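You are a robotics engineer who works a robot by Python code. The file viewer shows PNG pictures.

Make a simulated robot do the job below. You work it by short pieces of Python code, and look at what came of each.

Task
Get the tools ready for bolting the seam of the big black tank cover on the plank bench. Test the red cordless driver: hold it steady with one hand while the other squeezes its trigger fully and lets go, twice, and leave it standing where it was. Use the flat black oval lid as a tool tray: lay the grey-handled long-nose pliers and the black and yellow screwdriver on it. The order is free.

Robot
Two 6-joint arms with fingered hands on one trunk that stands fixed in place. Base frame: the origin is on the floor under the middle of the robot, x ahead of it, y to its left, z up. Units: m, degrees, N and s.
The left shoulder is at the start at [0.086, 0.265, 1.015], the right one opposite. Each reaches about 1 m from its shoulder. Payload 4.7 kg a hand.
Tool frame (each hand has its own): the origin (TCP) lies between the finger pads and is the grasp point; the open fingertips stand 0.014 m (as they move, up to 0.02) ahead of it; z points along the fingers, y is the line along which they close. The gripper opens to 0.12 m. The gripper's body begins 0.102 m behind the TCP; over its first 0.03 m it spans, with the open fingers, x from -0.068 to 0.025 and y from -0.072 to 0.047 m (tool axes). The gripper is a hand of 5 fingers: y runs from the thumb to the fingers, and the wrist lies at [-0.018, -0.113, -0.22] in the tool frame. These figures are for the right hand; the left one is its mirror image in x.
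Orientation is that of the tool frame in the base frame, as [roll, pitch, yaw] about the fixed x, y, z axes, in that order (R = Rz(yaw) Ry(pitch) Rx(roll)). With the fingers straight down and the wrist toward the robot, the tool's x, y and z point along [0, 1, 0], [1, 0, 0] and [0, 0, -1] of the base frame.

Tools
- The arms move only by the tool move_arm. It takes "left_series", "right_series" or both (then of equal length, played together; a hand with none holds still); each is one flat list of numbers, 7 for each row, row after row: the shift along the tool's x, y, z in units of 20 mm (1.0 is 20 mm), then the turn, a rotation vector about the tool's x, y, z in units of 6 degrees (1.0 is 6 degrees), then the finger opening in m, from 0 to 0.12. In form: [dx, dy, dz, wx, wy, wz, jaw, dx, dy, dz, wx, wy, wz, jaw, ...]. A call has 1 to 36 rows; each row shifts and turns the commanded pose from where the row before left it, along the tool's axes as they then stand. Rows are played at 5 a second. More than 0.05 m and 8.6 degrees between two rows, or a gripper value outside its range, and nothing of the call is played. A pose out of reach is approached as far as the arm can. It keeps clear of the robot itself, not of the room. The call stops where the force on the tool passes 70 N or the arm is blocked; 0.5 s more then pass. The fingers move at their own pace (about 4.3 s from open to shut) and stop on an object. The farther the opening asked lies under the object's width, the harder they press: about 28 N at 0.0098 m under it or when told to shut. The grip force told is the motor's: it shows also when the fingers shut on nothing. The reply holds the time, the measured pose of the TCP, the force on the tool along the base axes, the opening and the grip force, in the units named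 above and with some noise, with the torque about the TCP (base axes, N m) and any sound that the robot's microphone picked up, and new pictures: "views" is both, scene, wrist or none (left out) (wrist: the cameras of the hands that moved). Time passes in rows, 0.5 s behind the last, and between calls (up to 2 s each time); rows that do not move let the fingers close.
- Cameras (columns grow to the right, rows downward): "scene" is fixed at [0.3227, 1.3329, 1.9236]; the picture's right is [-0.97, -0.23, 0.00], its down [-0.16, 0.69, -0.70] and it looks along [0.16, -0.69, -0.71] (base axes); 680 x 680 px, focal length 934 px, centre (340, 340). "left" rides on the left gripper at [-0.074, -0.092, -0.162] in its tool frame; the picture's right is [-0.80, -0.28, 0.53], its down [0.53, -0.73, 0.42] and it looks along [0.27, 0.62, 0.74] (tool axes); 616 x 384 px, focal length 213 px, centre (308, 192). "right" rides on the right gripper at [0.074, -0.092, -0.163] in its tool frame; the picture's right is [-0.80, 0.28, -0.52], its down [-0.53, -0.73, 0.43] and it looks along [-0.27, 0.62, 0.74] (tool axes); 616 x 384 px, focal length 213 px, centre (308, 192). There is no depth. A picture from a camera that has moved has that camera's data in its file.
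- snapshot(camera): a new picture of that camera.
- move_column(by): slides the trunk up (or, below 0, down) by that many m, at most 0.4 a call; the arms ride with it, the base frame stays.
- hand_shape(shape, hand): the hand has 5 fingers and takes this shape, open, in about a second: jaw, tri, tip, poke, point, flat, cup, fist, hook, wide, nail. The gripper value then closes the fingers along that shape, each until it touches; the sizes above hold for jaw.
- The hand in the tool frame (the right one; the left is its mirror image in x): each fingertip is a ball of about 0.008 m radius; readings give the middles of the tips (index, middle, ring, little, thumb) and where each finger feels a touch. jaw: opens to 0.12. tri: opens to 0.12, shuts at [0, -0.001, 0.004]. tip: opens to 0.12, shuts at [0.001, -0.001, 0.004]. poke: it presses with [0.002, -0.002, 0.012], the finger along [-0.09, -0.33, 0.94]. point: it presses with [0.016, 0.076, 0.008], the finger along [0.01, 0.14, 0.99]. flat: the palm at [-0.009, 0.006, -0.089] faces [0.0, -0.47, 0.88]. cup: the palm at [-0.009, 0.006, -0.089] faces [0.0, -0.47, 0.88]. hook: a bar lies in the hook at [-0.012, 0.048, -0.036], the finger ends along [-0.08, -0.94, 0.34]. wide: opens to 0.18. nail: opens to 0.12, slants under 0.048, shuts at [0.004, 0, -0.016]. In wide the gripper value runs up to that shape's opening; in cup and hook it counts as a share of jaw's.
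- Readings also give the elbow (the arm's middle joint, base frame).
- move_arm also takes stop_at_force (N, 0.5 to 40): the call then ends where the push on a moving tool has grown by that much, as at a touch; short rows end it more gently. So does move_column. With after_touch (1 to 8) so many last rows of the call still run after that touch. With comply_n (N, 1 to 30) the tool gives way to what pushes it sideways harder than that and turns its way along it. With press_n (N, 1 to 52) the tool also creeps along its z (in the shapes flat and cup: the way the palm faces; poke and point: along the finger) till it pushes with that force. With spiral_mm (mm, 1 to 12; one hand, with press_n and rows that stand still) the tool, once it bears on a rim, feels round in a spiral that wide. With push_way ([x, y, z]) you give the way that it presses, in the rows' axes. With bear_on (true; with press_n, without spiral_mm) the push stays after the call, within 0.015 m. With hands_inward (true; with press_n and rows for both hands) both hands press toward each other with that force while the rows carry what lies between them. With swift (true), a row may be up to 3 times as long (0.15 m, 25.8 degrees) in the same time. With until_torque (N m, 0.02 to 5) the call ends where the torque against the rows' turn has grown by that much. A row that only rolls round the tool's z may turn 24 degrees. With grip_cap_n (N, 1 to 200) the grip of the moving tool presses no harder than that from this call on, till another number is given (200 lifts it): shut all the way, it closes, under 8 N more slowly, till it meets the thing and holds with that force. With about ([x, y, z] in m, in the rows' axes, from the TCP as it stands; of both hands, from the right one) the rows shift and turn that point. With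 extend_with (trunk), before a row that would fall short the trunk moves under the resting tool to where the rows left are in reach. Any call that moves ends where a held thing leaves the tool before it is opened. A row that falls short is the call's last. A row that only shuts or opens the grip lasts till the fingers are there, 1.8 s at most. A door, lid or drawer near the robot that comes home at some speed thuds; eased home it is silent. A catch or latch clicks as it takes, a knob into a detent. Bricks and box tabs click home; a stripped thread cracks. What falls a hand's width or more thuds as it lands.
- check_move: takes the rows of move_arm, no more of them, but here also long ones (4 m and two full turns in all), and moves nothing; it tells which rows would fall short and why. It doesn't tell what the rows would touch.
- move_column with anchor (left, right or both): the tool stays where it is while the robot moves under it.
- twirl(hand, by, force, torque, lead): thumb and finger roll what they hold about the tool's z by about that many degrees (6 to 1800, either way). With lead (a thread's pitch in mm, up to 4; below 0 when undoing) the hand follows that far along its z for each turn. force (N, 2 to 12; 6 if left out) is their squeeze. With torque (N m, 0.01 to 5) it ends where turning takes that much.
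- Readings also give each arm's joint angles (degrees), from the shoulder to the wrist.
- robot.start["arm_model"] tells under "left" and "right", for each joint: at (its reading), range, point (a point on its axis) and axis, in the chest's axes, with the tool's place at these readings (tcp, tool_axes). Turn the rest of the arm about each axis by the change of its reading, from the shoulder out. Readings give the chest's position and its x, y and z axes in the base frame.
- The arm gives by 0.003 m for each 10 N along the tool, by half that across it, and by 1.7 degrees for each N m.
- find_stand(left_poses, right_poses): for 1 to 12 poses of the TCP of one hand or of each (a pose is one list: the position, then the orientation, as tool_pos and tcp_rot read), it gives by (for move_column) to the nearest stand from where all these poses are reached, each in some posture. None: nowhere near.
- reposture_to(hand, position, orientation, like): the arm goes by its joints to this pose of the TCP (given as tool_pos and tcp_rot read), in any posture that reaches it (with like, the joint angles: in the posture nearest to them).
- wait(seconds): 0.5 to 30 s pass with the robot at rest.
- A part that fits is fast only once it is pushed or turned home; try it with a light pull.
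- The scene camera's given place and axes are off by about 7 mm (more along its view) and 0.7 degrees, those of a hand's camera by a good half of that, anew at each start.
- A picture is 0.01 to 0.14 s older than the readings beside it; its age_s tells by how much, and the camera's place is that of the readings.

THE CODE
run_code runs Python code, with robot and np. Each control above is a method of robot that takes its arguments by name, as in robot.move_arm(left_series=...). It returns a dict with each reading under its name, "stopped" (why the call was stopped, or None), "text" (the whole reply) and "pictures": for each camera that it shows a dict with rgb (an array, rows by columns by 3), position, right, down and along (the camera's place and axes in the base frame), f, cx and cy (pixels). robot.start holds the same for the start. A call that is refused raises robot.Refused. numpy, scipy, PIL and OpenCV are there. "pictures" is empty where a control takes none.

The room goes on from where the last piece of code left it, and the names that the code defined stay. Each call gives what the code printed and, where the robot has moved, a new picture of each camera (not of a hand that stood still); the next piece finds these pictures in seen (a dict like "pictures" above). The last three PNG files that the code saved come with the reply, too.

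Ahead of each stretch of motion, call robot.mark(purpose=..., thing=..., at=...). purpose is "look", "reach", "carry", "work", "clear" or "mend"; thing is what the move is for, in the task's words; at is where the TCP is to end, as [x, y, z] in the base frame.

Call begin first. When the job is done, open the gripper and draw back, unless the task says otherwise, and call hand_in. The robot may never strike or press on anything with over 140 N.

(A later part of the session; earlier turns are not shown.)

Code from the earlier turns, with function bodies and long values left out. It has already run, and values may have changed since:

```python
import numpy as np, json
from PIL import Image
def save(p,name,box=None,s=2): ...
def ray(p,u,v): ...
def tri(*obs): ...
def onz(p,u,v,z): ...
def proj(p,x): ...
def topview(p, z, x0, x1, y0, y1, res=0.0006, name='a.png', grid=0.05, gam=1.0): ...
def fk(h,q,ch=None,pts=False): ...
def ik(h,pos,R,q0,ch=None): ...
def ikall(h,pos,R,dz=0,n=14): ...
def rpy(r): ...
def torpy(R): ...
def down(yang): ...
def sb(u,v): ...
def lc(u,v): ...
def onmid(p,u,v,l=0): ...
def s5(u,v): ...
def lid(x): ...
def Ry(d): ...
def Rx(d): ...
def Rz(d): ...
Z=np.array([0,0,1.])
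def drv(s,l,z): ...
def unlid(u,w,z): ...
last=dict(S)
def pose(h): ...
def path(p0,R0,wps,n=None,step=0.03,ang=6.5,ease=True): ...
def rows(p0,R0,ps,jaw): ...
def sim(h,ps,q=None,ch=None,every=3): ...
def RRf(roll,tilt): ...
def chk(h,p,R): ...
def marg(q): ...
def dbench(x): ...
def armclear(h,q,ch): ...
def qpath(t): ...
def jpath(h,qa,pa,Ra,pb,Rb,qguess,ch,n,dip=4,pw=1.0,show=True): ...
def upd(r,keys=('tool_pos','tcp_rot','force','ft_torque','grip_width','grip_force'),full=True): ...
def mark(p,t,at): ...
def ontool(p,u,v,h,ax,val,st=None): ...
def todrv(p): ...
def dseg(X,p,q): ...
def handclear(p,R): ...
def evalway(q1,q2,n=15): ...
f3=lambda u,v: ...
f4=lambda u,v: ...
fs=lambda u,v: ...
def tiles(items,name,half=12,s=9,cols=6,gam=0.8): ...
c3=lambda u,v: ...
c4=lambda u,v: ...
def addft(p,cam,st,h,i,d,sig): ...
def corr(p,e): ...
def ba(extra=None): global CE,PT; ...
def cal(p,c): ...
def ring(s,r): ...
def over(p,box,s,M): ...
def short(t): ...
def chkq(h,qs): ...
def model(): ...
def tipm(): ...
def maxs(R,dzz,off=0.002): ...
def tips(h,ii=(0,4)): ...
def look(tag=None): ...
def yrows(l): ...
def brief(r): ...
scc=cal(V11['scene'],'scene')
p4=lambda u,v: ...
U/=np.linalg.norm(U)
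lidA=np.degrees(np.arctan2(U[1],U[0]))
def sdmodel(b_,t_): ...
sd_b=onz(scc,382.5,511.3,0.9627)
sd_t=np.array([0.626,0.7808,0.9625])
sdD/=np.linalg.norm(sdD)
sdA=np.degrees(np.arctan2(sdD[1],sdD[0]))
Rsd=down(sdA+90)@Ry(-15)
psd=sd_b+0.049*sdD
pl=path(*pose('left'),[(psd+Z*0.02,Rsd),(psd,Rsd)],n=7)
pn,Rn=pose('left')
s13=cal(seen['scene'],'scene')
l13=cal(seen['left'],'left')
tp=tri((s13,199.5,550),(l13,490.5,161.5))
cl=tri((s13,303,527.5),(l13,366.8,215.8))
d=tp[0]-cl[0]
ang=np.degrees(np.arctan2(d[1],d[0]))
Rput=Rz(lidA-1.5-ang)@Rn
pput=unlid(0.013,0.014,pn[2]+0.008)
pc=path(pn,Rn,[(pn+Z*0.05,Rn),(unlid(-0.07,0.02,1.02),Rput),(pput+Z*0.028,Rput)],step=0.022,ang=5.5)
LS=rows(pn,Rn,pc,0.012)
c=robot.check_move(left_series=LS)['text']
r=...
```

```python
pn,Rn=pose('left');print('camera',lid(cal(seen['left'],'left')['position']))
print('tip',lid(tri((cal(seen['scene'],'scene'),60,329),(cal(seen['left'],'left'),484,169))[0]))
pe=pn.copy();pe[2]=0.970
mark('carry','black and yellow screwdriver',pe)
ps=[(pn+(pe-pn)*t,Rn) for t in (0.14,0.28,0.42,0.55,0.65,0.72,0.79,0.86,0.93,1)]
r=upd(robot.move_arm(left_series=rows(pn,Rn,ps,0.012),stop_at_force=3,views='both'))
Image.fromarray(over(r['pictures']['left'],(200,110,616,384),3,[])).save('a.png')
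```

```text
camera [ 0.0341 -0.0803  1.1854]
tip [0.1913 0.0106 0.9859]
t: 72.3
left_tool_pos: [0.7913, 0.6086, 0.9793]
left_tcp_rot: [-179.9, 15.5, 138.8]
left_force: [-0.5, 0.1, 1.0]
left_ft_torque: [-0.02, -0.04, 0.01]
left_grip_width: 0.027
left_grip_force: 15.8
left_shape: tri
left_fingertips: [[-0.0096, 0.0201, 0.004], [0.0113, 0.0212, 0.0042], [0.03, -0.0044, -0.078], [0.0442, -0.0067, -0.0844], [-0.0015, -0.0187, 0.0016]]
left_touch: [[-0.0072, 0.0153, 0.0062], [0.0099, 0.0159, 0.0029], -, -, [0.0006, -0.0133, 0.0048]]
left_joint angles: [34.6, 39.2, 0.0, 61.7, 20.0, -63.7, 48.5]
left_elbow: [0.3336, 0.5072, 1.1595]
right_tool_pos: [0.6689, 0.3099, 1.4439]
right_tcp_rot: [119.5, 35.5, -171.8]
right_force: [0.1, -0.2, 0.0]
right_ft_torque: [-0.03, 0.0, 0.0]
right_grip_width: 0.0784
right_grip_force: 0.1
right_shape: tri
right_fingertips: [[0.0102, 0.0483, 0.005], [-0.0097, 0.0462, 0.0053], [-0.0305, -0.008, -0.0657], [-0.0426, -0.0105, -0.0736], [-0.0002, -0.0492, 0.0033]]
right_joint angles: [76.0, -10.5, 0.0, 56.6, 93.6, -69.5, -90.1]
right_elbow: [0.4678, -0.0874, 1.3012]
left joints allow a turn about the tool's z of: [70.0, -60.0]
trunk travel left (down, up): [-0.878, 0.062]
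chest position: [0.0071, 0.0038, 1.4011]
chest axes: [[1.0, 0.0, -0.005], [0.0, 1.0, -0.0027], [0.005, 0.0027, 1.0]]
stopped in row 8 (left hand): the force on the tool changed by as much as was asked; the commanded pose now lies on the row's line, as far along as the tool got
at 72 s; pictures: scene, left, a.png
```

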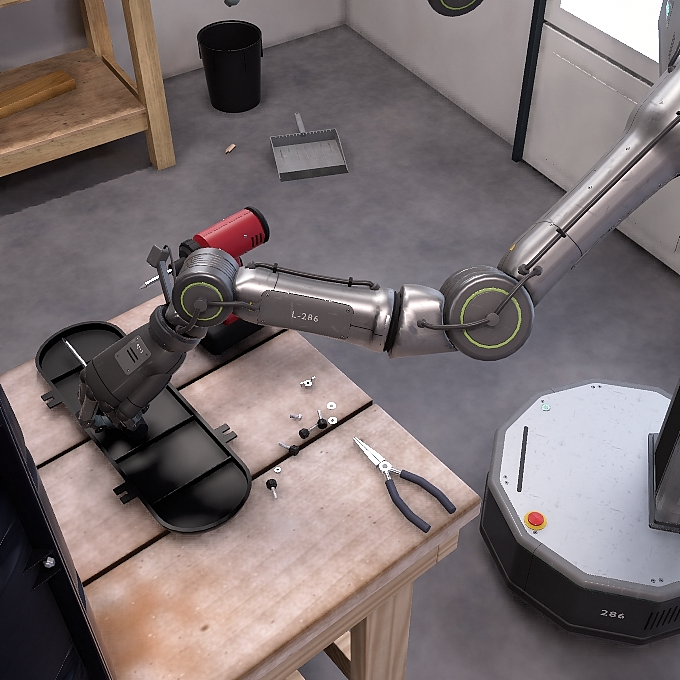

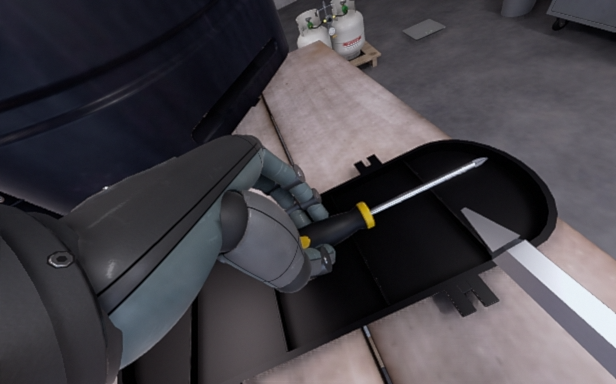

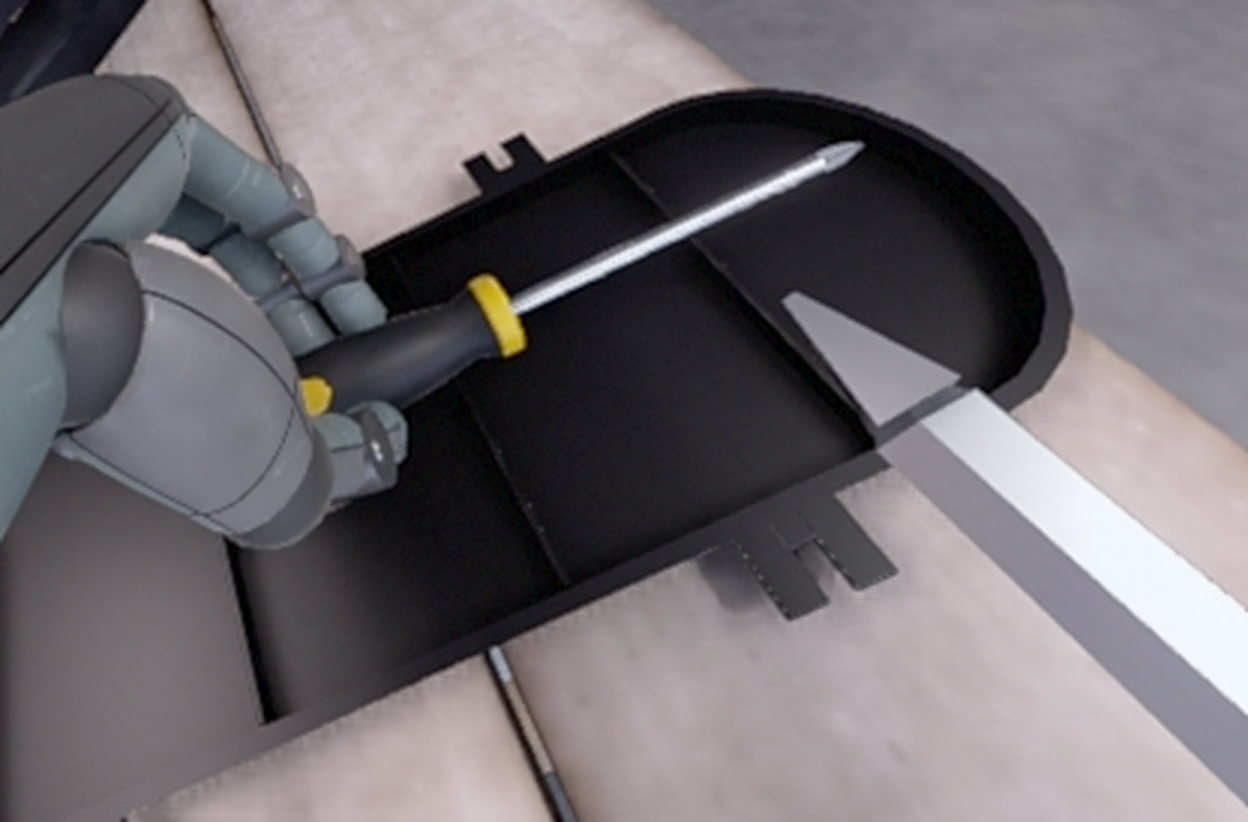

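```python
pn,Rn=pose('left')
plE=(p4(1030,715)+p4(1132,642))/2;plT=p4(736,351);plD=(plT-plE)/np.linalg.norm(plT-plE);plA=np.degrees(np.arctan2(plD[1],plD[0]))
Rpl=down(plA+90)@Rx(-1.2);ppl=plE+0.051*plD;ppl[2]=0.9495+0.0135;print(plA,ppl,(Rpl@[0,-0.04,0]))
mark('clear','black and yellow screwdriver',pn+Z*0.05)
ps=[(pn,Rn)]*5+path(pn,Rn,[(pn+Z*0.035,Rn),(pn+Z*0.05-0.03*U,Rn)],n=6)
r=brief(robot.move_arm(left_series=rows(pn,Rn,ps,[0.024,0.028,0.033,0.038,0.044,0.044,0.044,0.048,0.054,0.06,0.066]),views='both'))
Image.fromarray(over(r['pictures']['left'],(200,110,616,384),3,[])).save('a.png')
if r['stopped'] is None and not r.get('left_touch'):
    pc=path(*pose('left'),[(ppl+Z*0.055+0.02*U,Rpl),(ppl+Z*0.028,Rpl)],step=0.028)
    LS=rows(*pose('left'),pc,0.074);c=robot.check_move(left_series=LS)['text'];print(c)
    if c.startswith('every'):
        mark('reach','grey-handled long-nose pliers',ppl)
        upd(robot.move_arm(left_series=LS))
```

```text
-38.27299120159466 [0.3929 0.6455 0.963 ] [-0.0248 -0.0314 -0.0008]
{'stopped': None, 't': 75.5, 'left_tool_pos': [0.769, 0.6264, 1.0308], 'left_force': [-1.1, 0.0, 0.4], 'left_grip_width': 0.0637, 'left_grip_force': 0.1, 'right_tool_pos': [0.6687, 0.31, 1.4439], 'right_force': [0.3, -0.3, -0.1], 'right_grip_width': 0.0784, 'right_grip_force': 0.0}
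every row is in reach
left fingertips at the last pose, as now bent (base frame): [[0.426, 0.673, 0.987], [0.41, 0.685, 0.987], [0.363, 0.657, 1.058], [0.352, 0.665, 1.066], [0.365, 0.615, 0.988]]
t: 79.5
left_tool_pos: [0.392, 0.6472, 0.992]
left_tcp_rot: [179.2, -0.2, 141.5]
left_force: [1.0, -1.2, 0.1]
left_ft_torque: [-0.03, -0.01, 0.0]
left_grip_width: 0.0725
left_grip_force: 0.0
left_shape: tri
left_fingertips: [[-0.0093, 0.045, 0.0049], [0.0096, 0.0448, 0.0046], [0.0291, -0.0087, -0.0662], [0.0431, -0.0108, -0.0736], [0.0003, -0.0478, 0.0034]]
left_joint angles: [-22.1, 72.6, 0.0, 123.0, 26.8, -74.7, 85.1]
left_elbow: [-0.0003, 0.6716, 1.2815]
right_tool_pos: [0.6687, 0.3099, 1.4438]
right_tcp_rot: [119.5, 35.5, -171.8]
right_force: [-0.6, 0.0, -0.4]
right_ft_torque: [0.04, -0.03, -0.03]
right_grip_width: 0.0784
right_grip_force: 0.0
right_shape: tri
right_fingertips: [[0.0102, 0.0483, 0.005], [-0.0097, 0.0462, 0.0053], [-0.0305, -0.008, -0.0657], [-0.0426, -0.0105, -0.0736], [-0.0002, -0.0492, 0.0033]]
right_joint angles: [76.1, -10.4, 0.0, 56.0, 94.0, -69.5, -90.5]
right_elbow: [0.4664, -0.0915, 1.3045]
left joints allow a turn about the tool's z of: [50.0, -40.0]
trunk travel left (down, up): [-0.878, 0.062]
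chest position: [0.0042, 0.0044, 1.4007]
chest axes: [[1.0, 0.0, -0.0035], [0.0, 1.0, -0.0032], [0.0035, 0.0032, 1.0]]
at 80 s; pictures: scene, left, a.png
```

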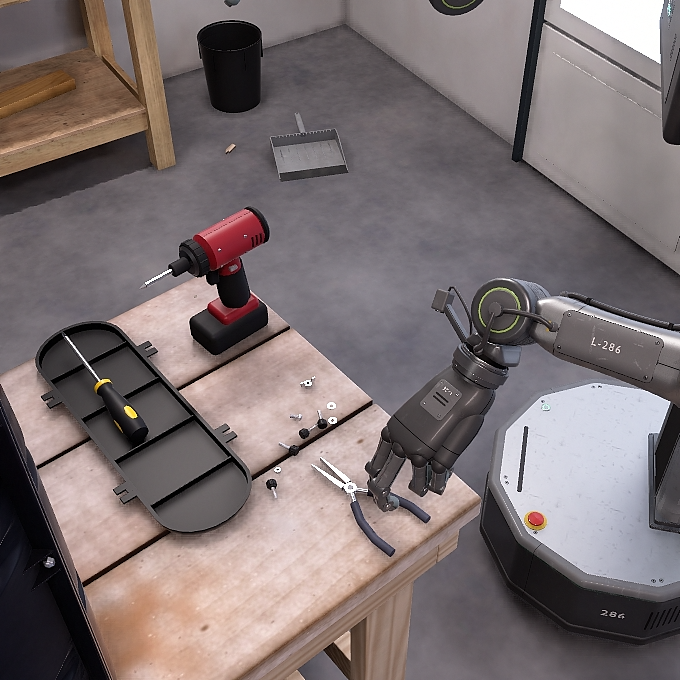

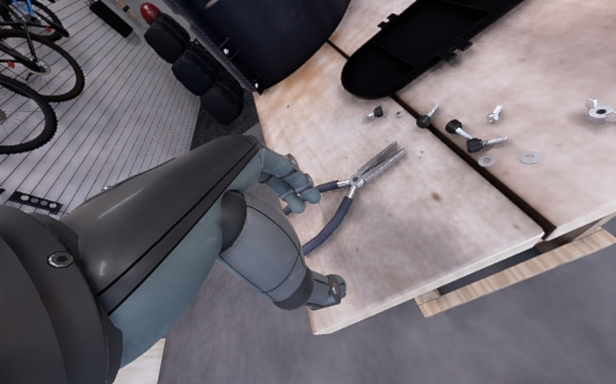

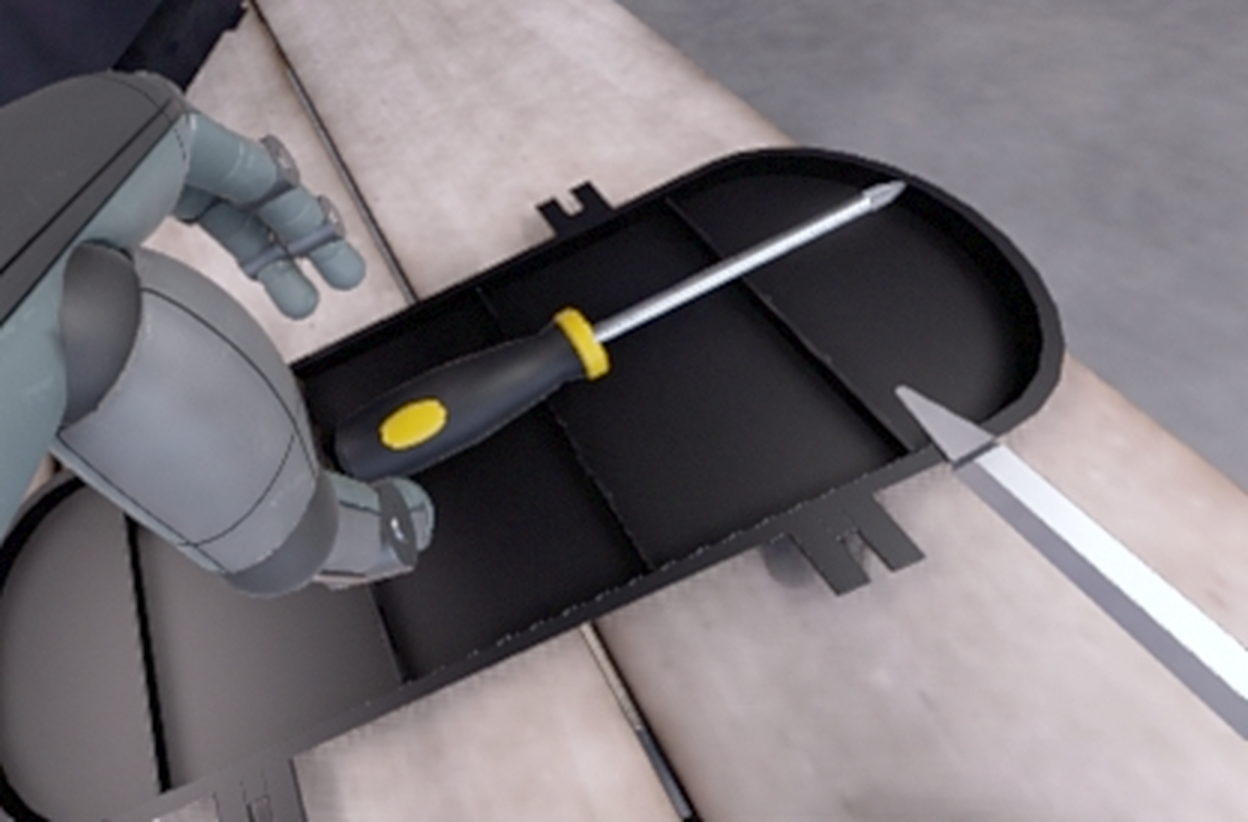

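```python
V14=dict(seen);ch=np.array(last['chest position']);print(min(p[2] for p,R in pc))
s14=cal(robot.snapshot(camera='scene')['pictures']['scene'],'scene');l14=cal(robot.snapshot(camera='left')['pictures']['left'],'left')
Image.fromarray(over(s14,(290,430,460,580),7,[])).save('a.png')
Image.fromarray(over(l14,(260,120,430,280),7,[])).save('b.png')
topview(s14,0.9545,0.34,0.56,0.58,0.78,0.0002,'c.png',0.02)
```

```text
0.9909999999999999
at 80 s; pictures: a.png, b.png, c.png
```

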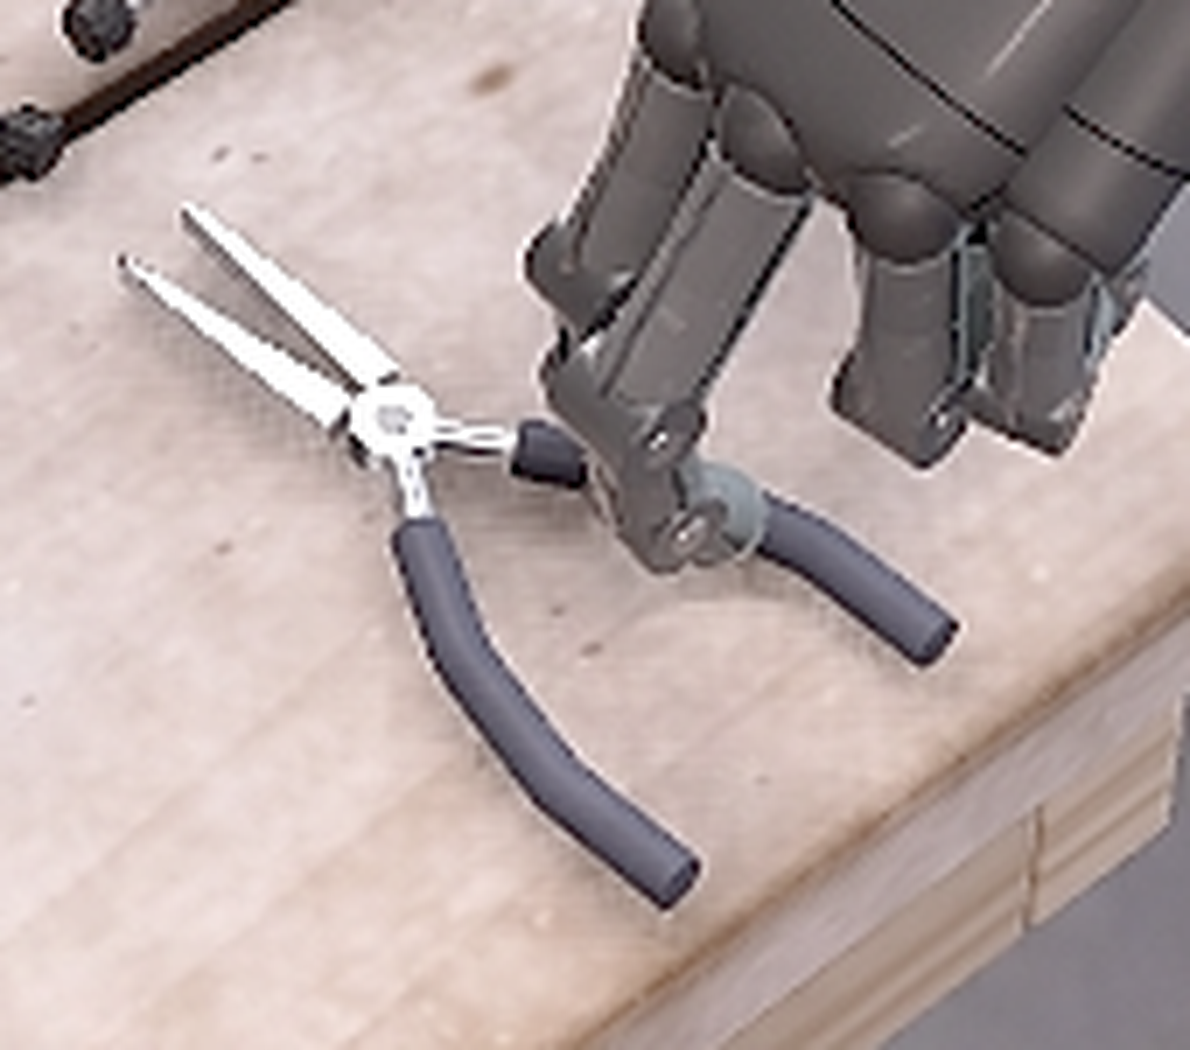

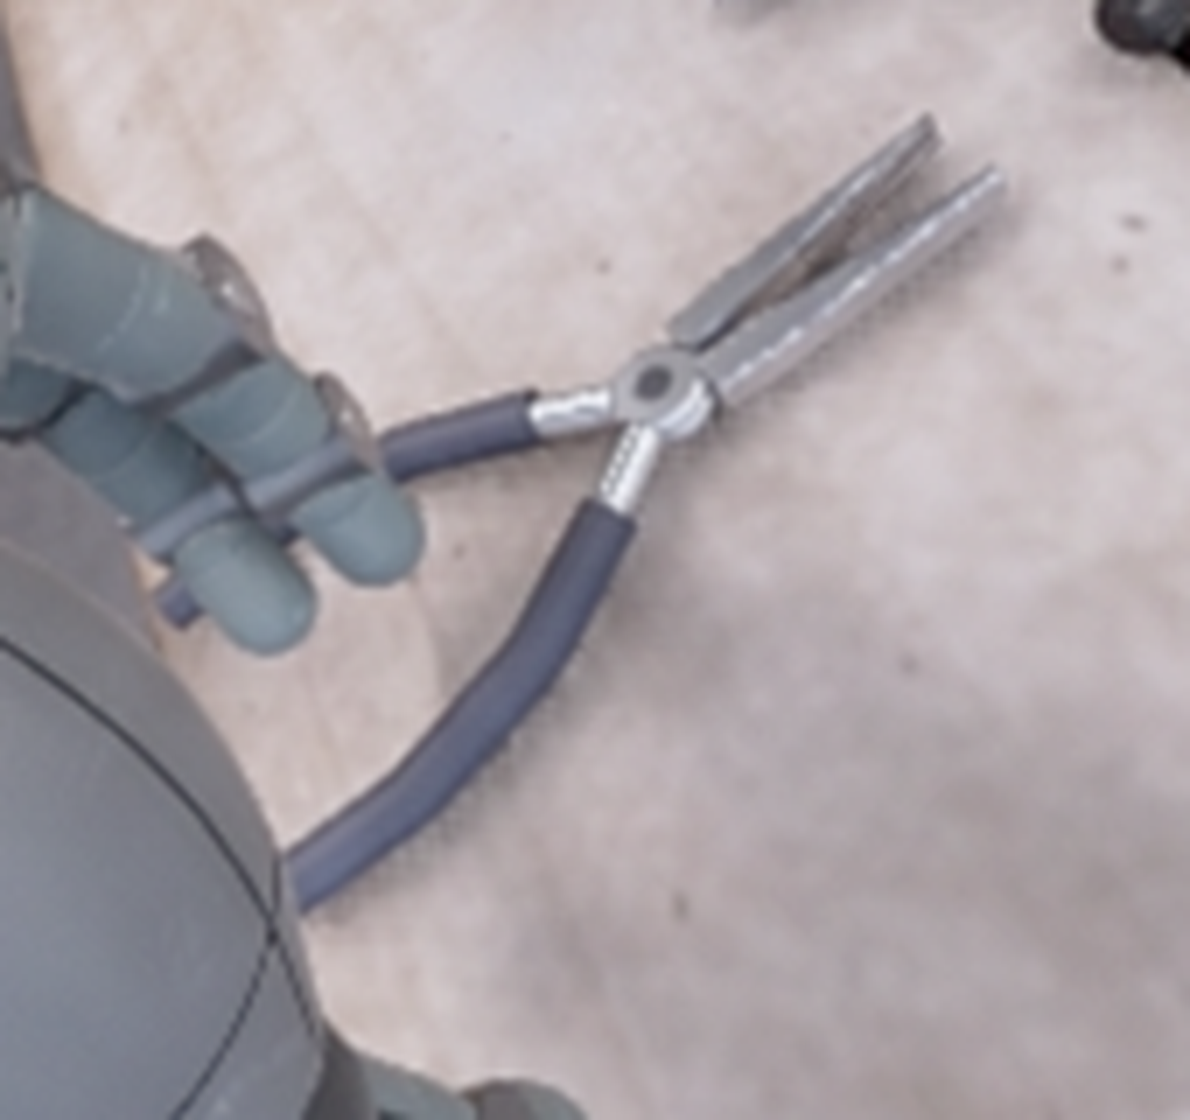

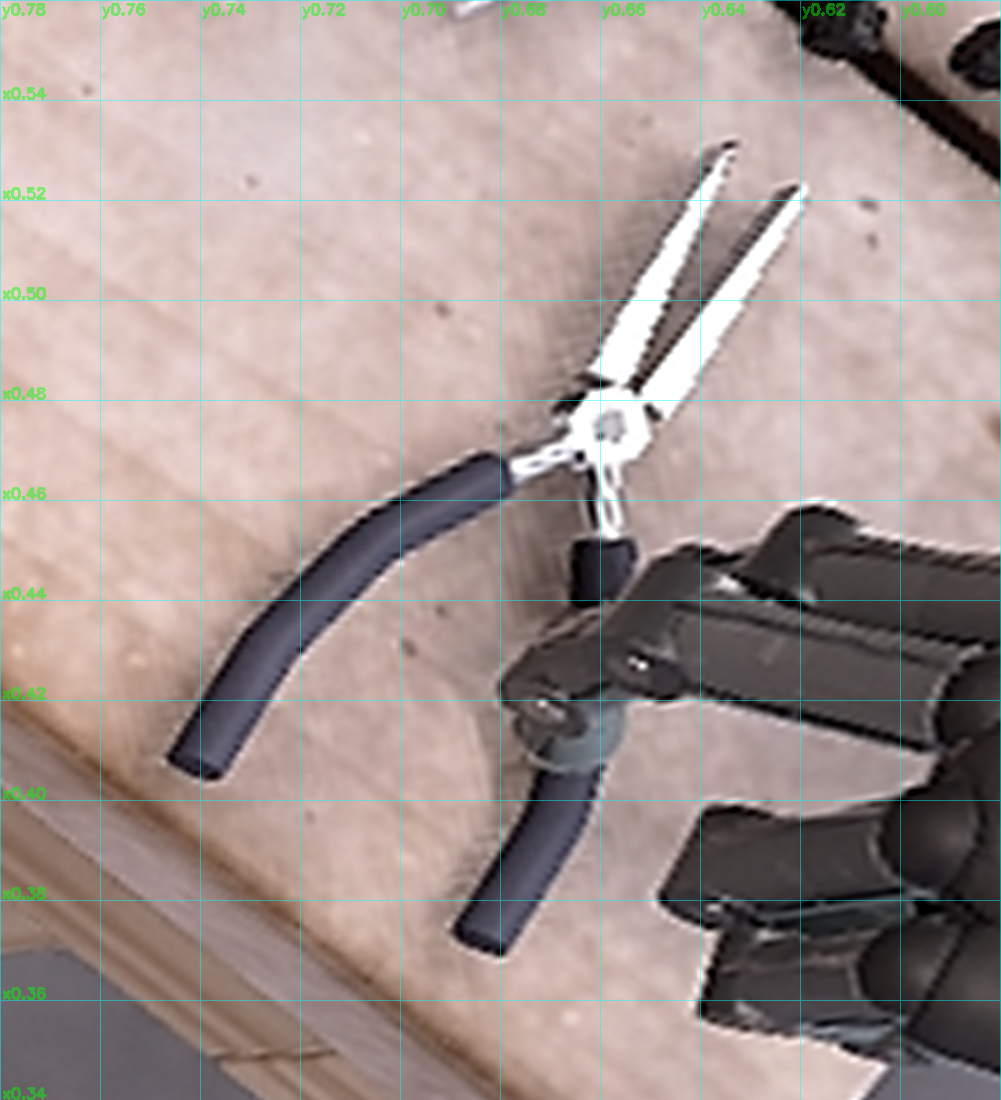

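```python
print(tri((s14,290+395/7,430+418/7),(l14,260+654/7,120+381/7)))
plE=np.array([0.389,0.7125,0.9545]);plJ=np.array([0.4743,0.6588,0.9545]);plD=(plJ-plE)/np.linalg.norm(plJ-plE);plA=np.degrees(np.arctan2(plD[1],plD[0]))
Rpl=down(plA+90)@Rx(-1.0);ppl=plJ-0.051*plD+0.001*Rpl[:,1];ppl[2]=0.9635;print(plA,ppl)
mark('reach','grey-handled long-nose pliers',ppl)
ps=path(*pose('left'),[(ppl+Z*0.024,Rpl),(ppl+Z*0.016,Rpl)],n=6,step=0.01)
r=brief(robot.move_arm(left_series=rows(*pose('left'),ps,0.088),views='both'))
lj=cal(r['pictures']['left'],'left')
Image.fromarray(over(lj,(240,130,480,340),5,[[plE,plJ+Z*0.002],[[0.3715,0.684,.9545],[0.40,0.6665,.9545]]])).save('a.png')
```

```text
(array([0.4747, 0.6612, 0.96  ]), [0.0009, 0.0009])
-32.19217076435011 [0.4317 0.6868 0.9635]
{'stopped': None, 't': 81.7, 'left_tool_pos': [0.4317, 0.6874, 0.9786], 'left_force': [-0.5, -0.1, 0.1], 'left_grip_width': 0.0862, 'left_grip_force': 0.0, 'right_tool_pos': [0.6688, 0.3099, 1.4437], 'right_force': [0.2, 0.0, 0.2], 'right_grip_width': 0.0784, 'right_grip_force': 0.0}
at 82 s; pictures: scene, left, a.png
```

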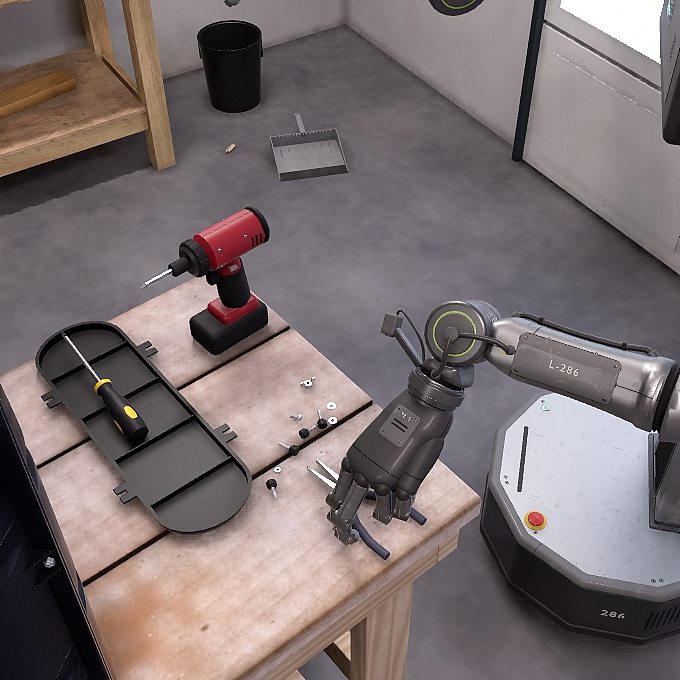

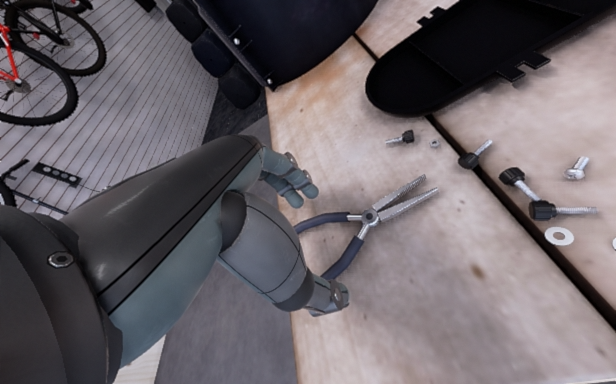

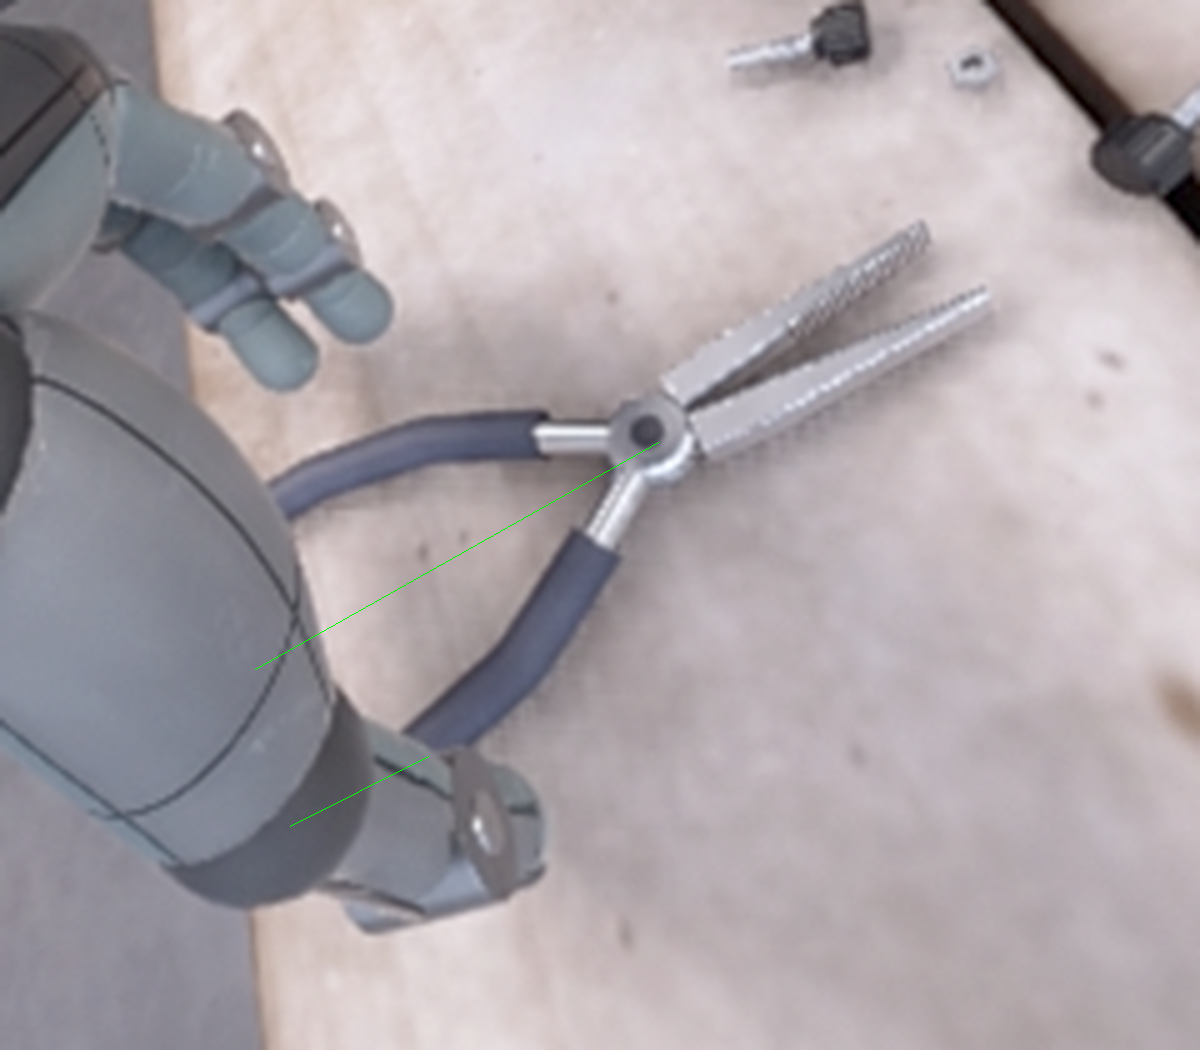

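```python
pn,Rn=pose('left')
h1=onz(lj,240+410/5,130+443/5,0.9553);h2=onz(lj,240+525/5,130+665/5,0.9553);print(Rn.T@(h1-pn),Rn.T@(h2-pn))
yc=(Rn.T@((h1+h2)/2-pn))[1]
pe=pn+Rn[:,1]*(yc+0.0005);pe[2]=0.9615
ps=[(pn+(pe-pn)*[min(1,2*t),min(1,2*t),t],Rpl) for t in (0.25,0.5,0.65,0.76,0.84,0.92,1)]
r=brief(robot.move_arm(left_series=rows(pn,Rn,ps,0.084),stop_at_force=2.5,grip_cap_n=20));print(r['left_fingertips'])
pn,Rn=pose('left')
if pn[2]<0.9665:
    up=0.0005 if r['left_force'][2]>2 else 0
    r=upd(robot.move_arm(left_series=rows(pn,Rn,[(pn+Z*up,Rn)]*4,[0.078,0.036,0.036,0.036]),grip_cap_n=20,views='both'))
    Image.fromarray(over(r['pictures']['left'],(240,130,480,340),5,[])).save('a.png')
    Image.fromarray(over(r['pictures']['scene'],(290,430,460,580),7,[])).save('b.png')
```

```text
[-0.0033  0.0273  0.0239] [-0.0093 -0.0282  0.0227]
{'stopped': "stopped in row 7 (left hand): the force on the tool changed by as much as was asked; the commanded pose now lies on the row's line, as far along as the tool got", 't': 83.7, 'left_tool_pos': [0.4316, 0.687, 0.9639], 'left_force': [0.5, 0.9, -0.2], 'left_grip_width': 0.0828, 'left_grip_force': 0.2, 'right_tool_pos': [0.6689, 0.3103, 1.4437], 'right_force': [-0.3, -1.0, -0.4], 'right_grip_width': 0.0784, 'right_grip_force': 0.0}
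[[-0.0098, 0.0501, 0.0049], [0.0102, 0.0504, 0.005], [0.0291, -0.0087, -0.0662], [0.0431, -0.0108, -0.0736], [-0.0004, -0.0513, 0.0029]]
t: 85.6
left_tool_pos: [0.4304, 0.6866, 0.9642]
left_tcp_rot: [179.2, 0.1, 147.6]
left_force: [-0.3, 1.0, 1.9]
left_mean force: [-0.11, 0.06, 1.11]
left_ft_torque: [-0.04, 0.01, 0.01]
left_grip_width: 0.0474
left_grip_force: 5.0
left_shape: tri
left_fingertips: [[-0.01, 0.0317, 0.0053], [0.0104, 0.0328, 0.0053], [0.0296, -0.0086, -0.0698], [0.0425, -0.0092, -0.0775], [0.0001, -0.0342, 0.0042]]
left_touch: [[-0.0079, 0.0247, 0.0081], [0.0111, 0.0267, 0.0077], -, -, [-0.0002, -0.0289, 0.0083]]
left_joint angles: [-13.6, 64.9, 0.0, 111.7, 25.3, -77.0, 78.9]
left_elbow: [0.0298, 0.6527, 1.2206]
right_tool_pos: [0.6686, 0.3098, 1.4439]
right_tcp_rot: [119.5, 35.5, -171.8]
right_force: [0.5, 0.8, 0.0]
right_mean force: [0.08, -0.19, -0.12]
right_ft_torque: [0.01, -0.01, 0.0]
right_grip_width: 0.0784
right_grip_force: 0.1
right_shape: tri
right_fingertips: [[0.0102, 0.0483, 0.005], [-0.0097, 0.0462, 0.0053], [-0.0305, -0.008, -0.0657], [-0.0426, -0.0105, -0.0736], [-0.0002, -0.0492, 0.0033]]
right_joint angles: [76.1, -10.4, 0.0, 56.0, 93.9, -69.5, -90.5]
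right_elbow: [0.4664, -0.0915, 1.3045]
left joints allow a turn about the tool's z of: [170.0, -50.0]
trunk travel left (down, up): [-0.877, 0.063]
chest position: [0.0043, 0.0042, 1.4007]
chest axes: [[1.0, 0.0, -0.0035], [0.0, 1.0, -0.003], [0.0035, 0.003, 1.0]]
at 86 s; pictures: scene, left, a.png, b.png
```

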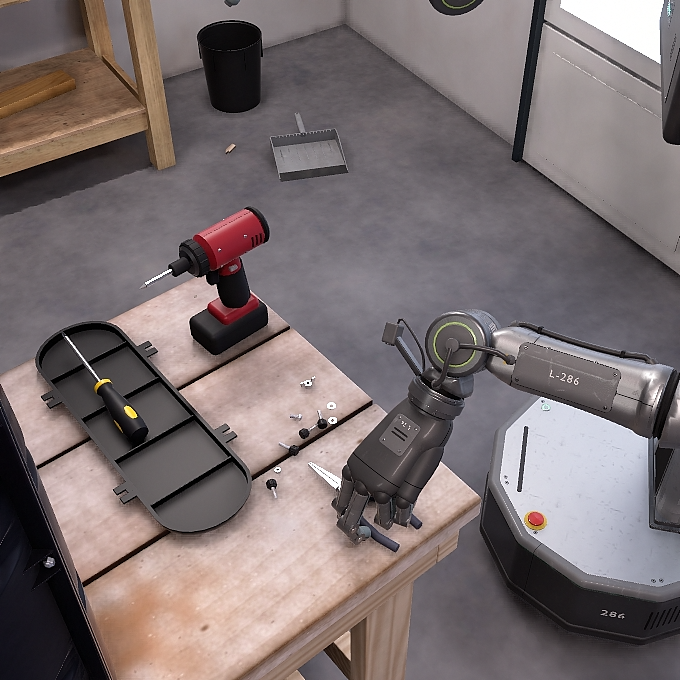

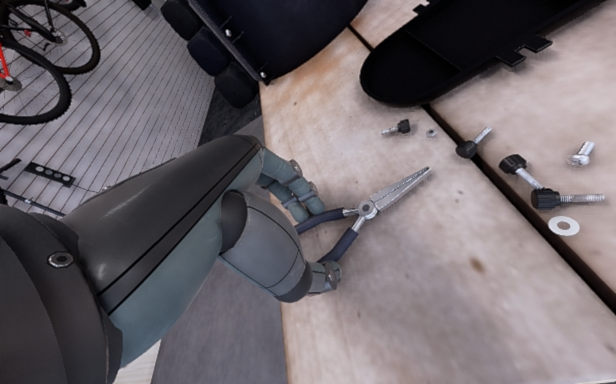

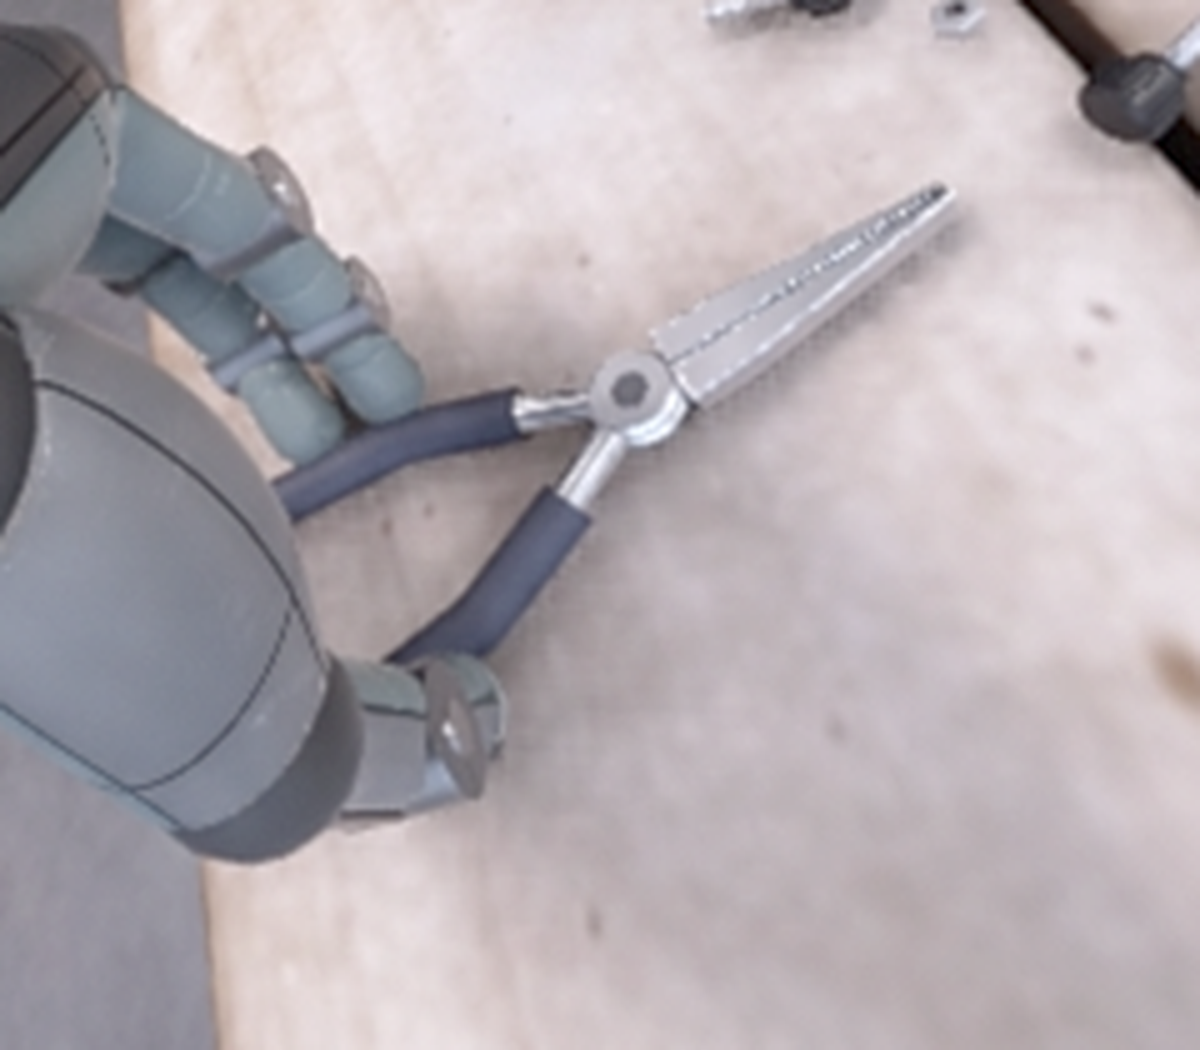

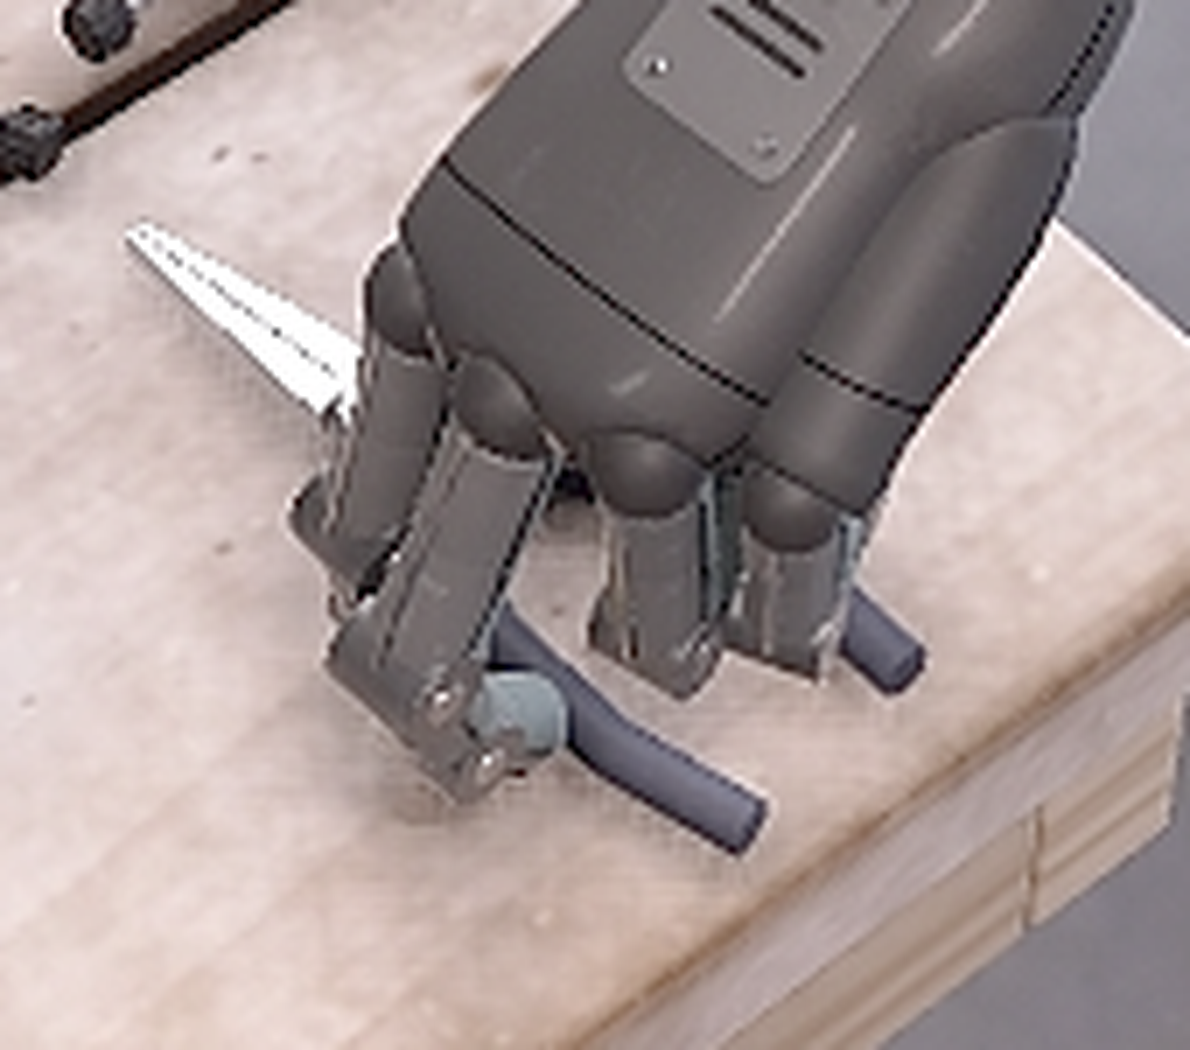

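```python
r=brief(robot.wait(seconds=0.5));print(r['left_fingertips'])
```

```text
{'stopped': None, 't': 86.1, 'left_tool_pos': [0.4303, 0.6866, 0.9641], 'left_force': [0.3, 0.3, 2.3], 'left_mean force': [0.46, 0.78, 2.54], 'left_grip_width': 0.0481, 'left_grip_force': 4.9, 'left_touch': [[-0.0082, 0.025, 0.008], [0.0114, 0.0272, 0.0061], None, None, [0.0001, -0.0274, 0.0073]], 'right_tool_pos': [0.6686, 0.3099, 1.4438], 'right_force': [0.0, 0.0, -0.7], 'right_mean force': [0.22, 0.34, 0.19], 'right_grip_width': 0.0784, 'right_grip_force': 0.0}
[[-0.01, 0.0317, 0.0053], [0.0104, 0.0328, 0.0053], [0.0296, -0.0086, -0.0698], [0.0425, -0.0092, -0.0775], [0.0, -0.0342, 0.0031]]
at 86 s; pictures: scene
```

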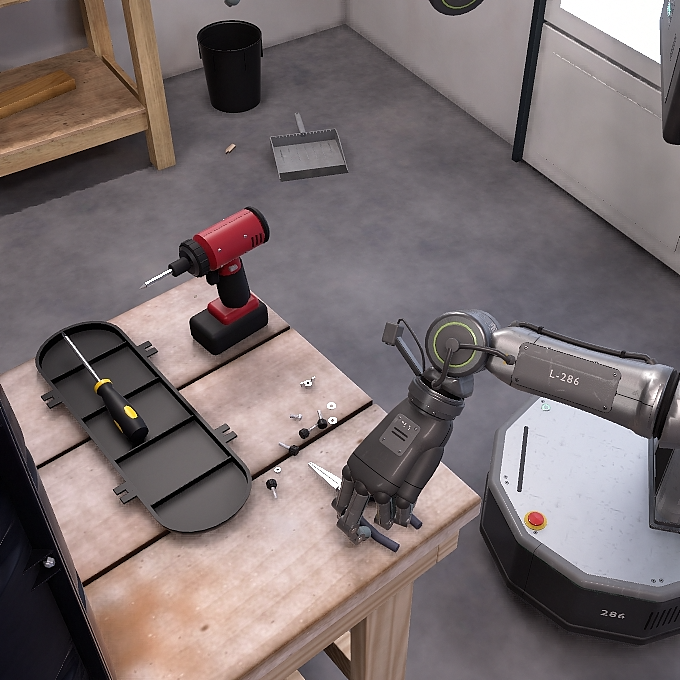

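```python
r=brief(robot.move_arm(left_series=[0,0,0,0,0,0,0.0]*2,grip_cap_n=14));print(r['left_fingertips']);print(r['text'][-300:])
```

```text
{'stopped': None, 't': 86.7, 'left_tool_pos': [0.4303, 0.6866, 0.964], 'left_force': [0.3, 0.4, 1.9], 'left_mean force': [0.42, 0.6, 2.73], 'left_grip_width': 0.0482, 'left_grip_force': 4.9, 'left_touch': [[-0.0077, 0.0253, 0.0081], [0.0112, 0.0266, 0.0065], None, None, [0.0004, -0.029, 0.0075]], 'right_tool_pos': [0.6686, 0.3099, 1.4439], 'right_force': [0.3, -0.6, -0.2], 'right_mean force': [0.15, 0.0, 0.3], 'right_grip_width': 0.0784, 'right_grip_force': 0.1}
[[-0.01, 0.0317, 0.0053], [0.0106, 0.0328, 0.0042], [0.0298, -0.0072, -0.0704], [0.0434, -0.0089, -0.0779], [0.0, -0.0342, 0.0031]]
4, 0.0, 56.0, 93.9, -69.5, -90.5]
right_elbow: [0.4664, -0.0915, 1.3045]
left joints allow a turn about the tool's z of: [170.0, -50.0]
trunk travel left (down, up): [-0.877, 0.063]
chest position: [0.0043, 0.0043, 1.4007]
chest axes: [[1.0, 0.0, -0.0035], [0.0, 1.0, -0.0031], [0.0035, 0.0031, 1.0]]
at 87 s; pictures: scene
```

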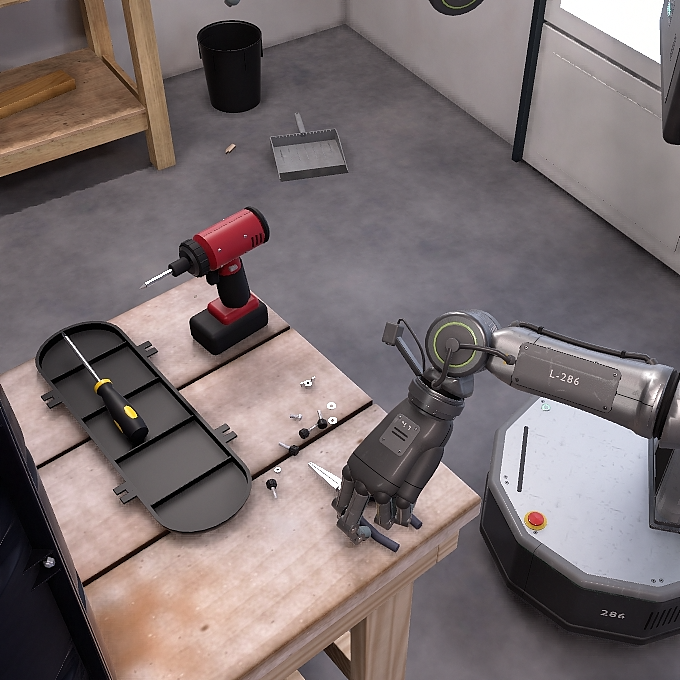

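```python
pn,Rn=pose('left');G2=(pn.copy(),Rn.copy());lA=robot.snapshot(camera='left')['pictures']['left'];sA=robot.snapshot(camera='scene')['pictures']['scene']
mark('carry','grey-handled long-nose pliers',pn+Z*0.008)
r=brief(robot.move_arm(left_series=rows(pn,Rn,[(pn+Z*d,Rn) for d in (0.002,0.005,0.008)],0.0),views='both'));print(r['left_fingertips'])
Image.fromarray(np.hstack([over(lA,(270,140,450,310),4,[]),over(r['pictures']['left'],(270,140,450,310),4,[])])).save('a.png')
Image.fromarray(np.hstack([over(sA,(290,430,440,580),5,[]),over(r['pictures']['scene'],(290,430,440,580),5,[])])).save('b.png')
```

```text
{'stopped': 'stopped in row 3 (left hand): the held thing left the tool; the commanded pose is now the measured one', 't': 88.0, 'left_tool_pos': [0.4312, 0.6853, 0.9734], 'left_force': [-0.4, -0.2, -0.2], 'left_grip_width': 0.0385, 'left_grip_force': 4.8, 'left_touch': [None, [0.0148, 0.0248, 0.0136], None, None, [0.0061, -0.0278, 0.0135]], 'right_tool_pos': [0.6687, 0.3099, 1.4439], 'right_force': [0.6, -0.4, -0.3], 'right_grip_width': 0.0784, 'right_grip_force': 0.1}
[[-0.0101, 0.0244, 0.0039], [0.0103, 0.0256, 0.0044], [0.0298, -0.0072, -0.0704], [0.0434, -0.0089, -0.0779], [-0.0001, -0.0254, 0.0034]]
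at 88 s; pictures: scene, left, a.png, b.png
```

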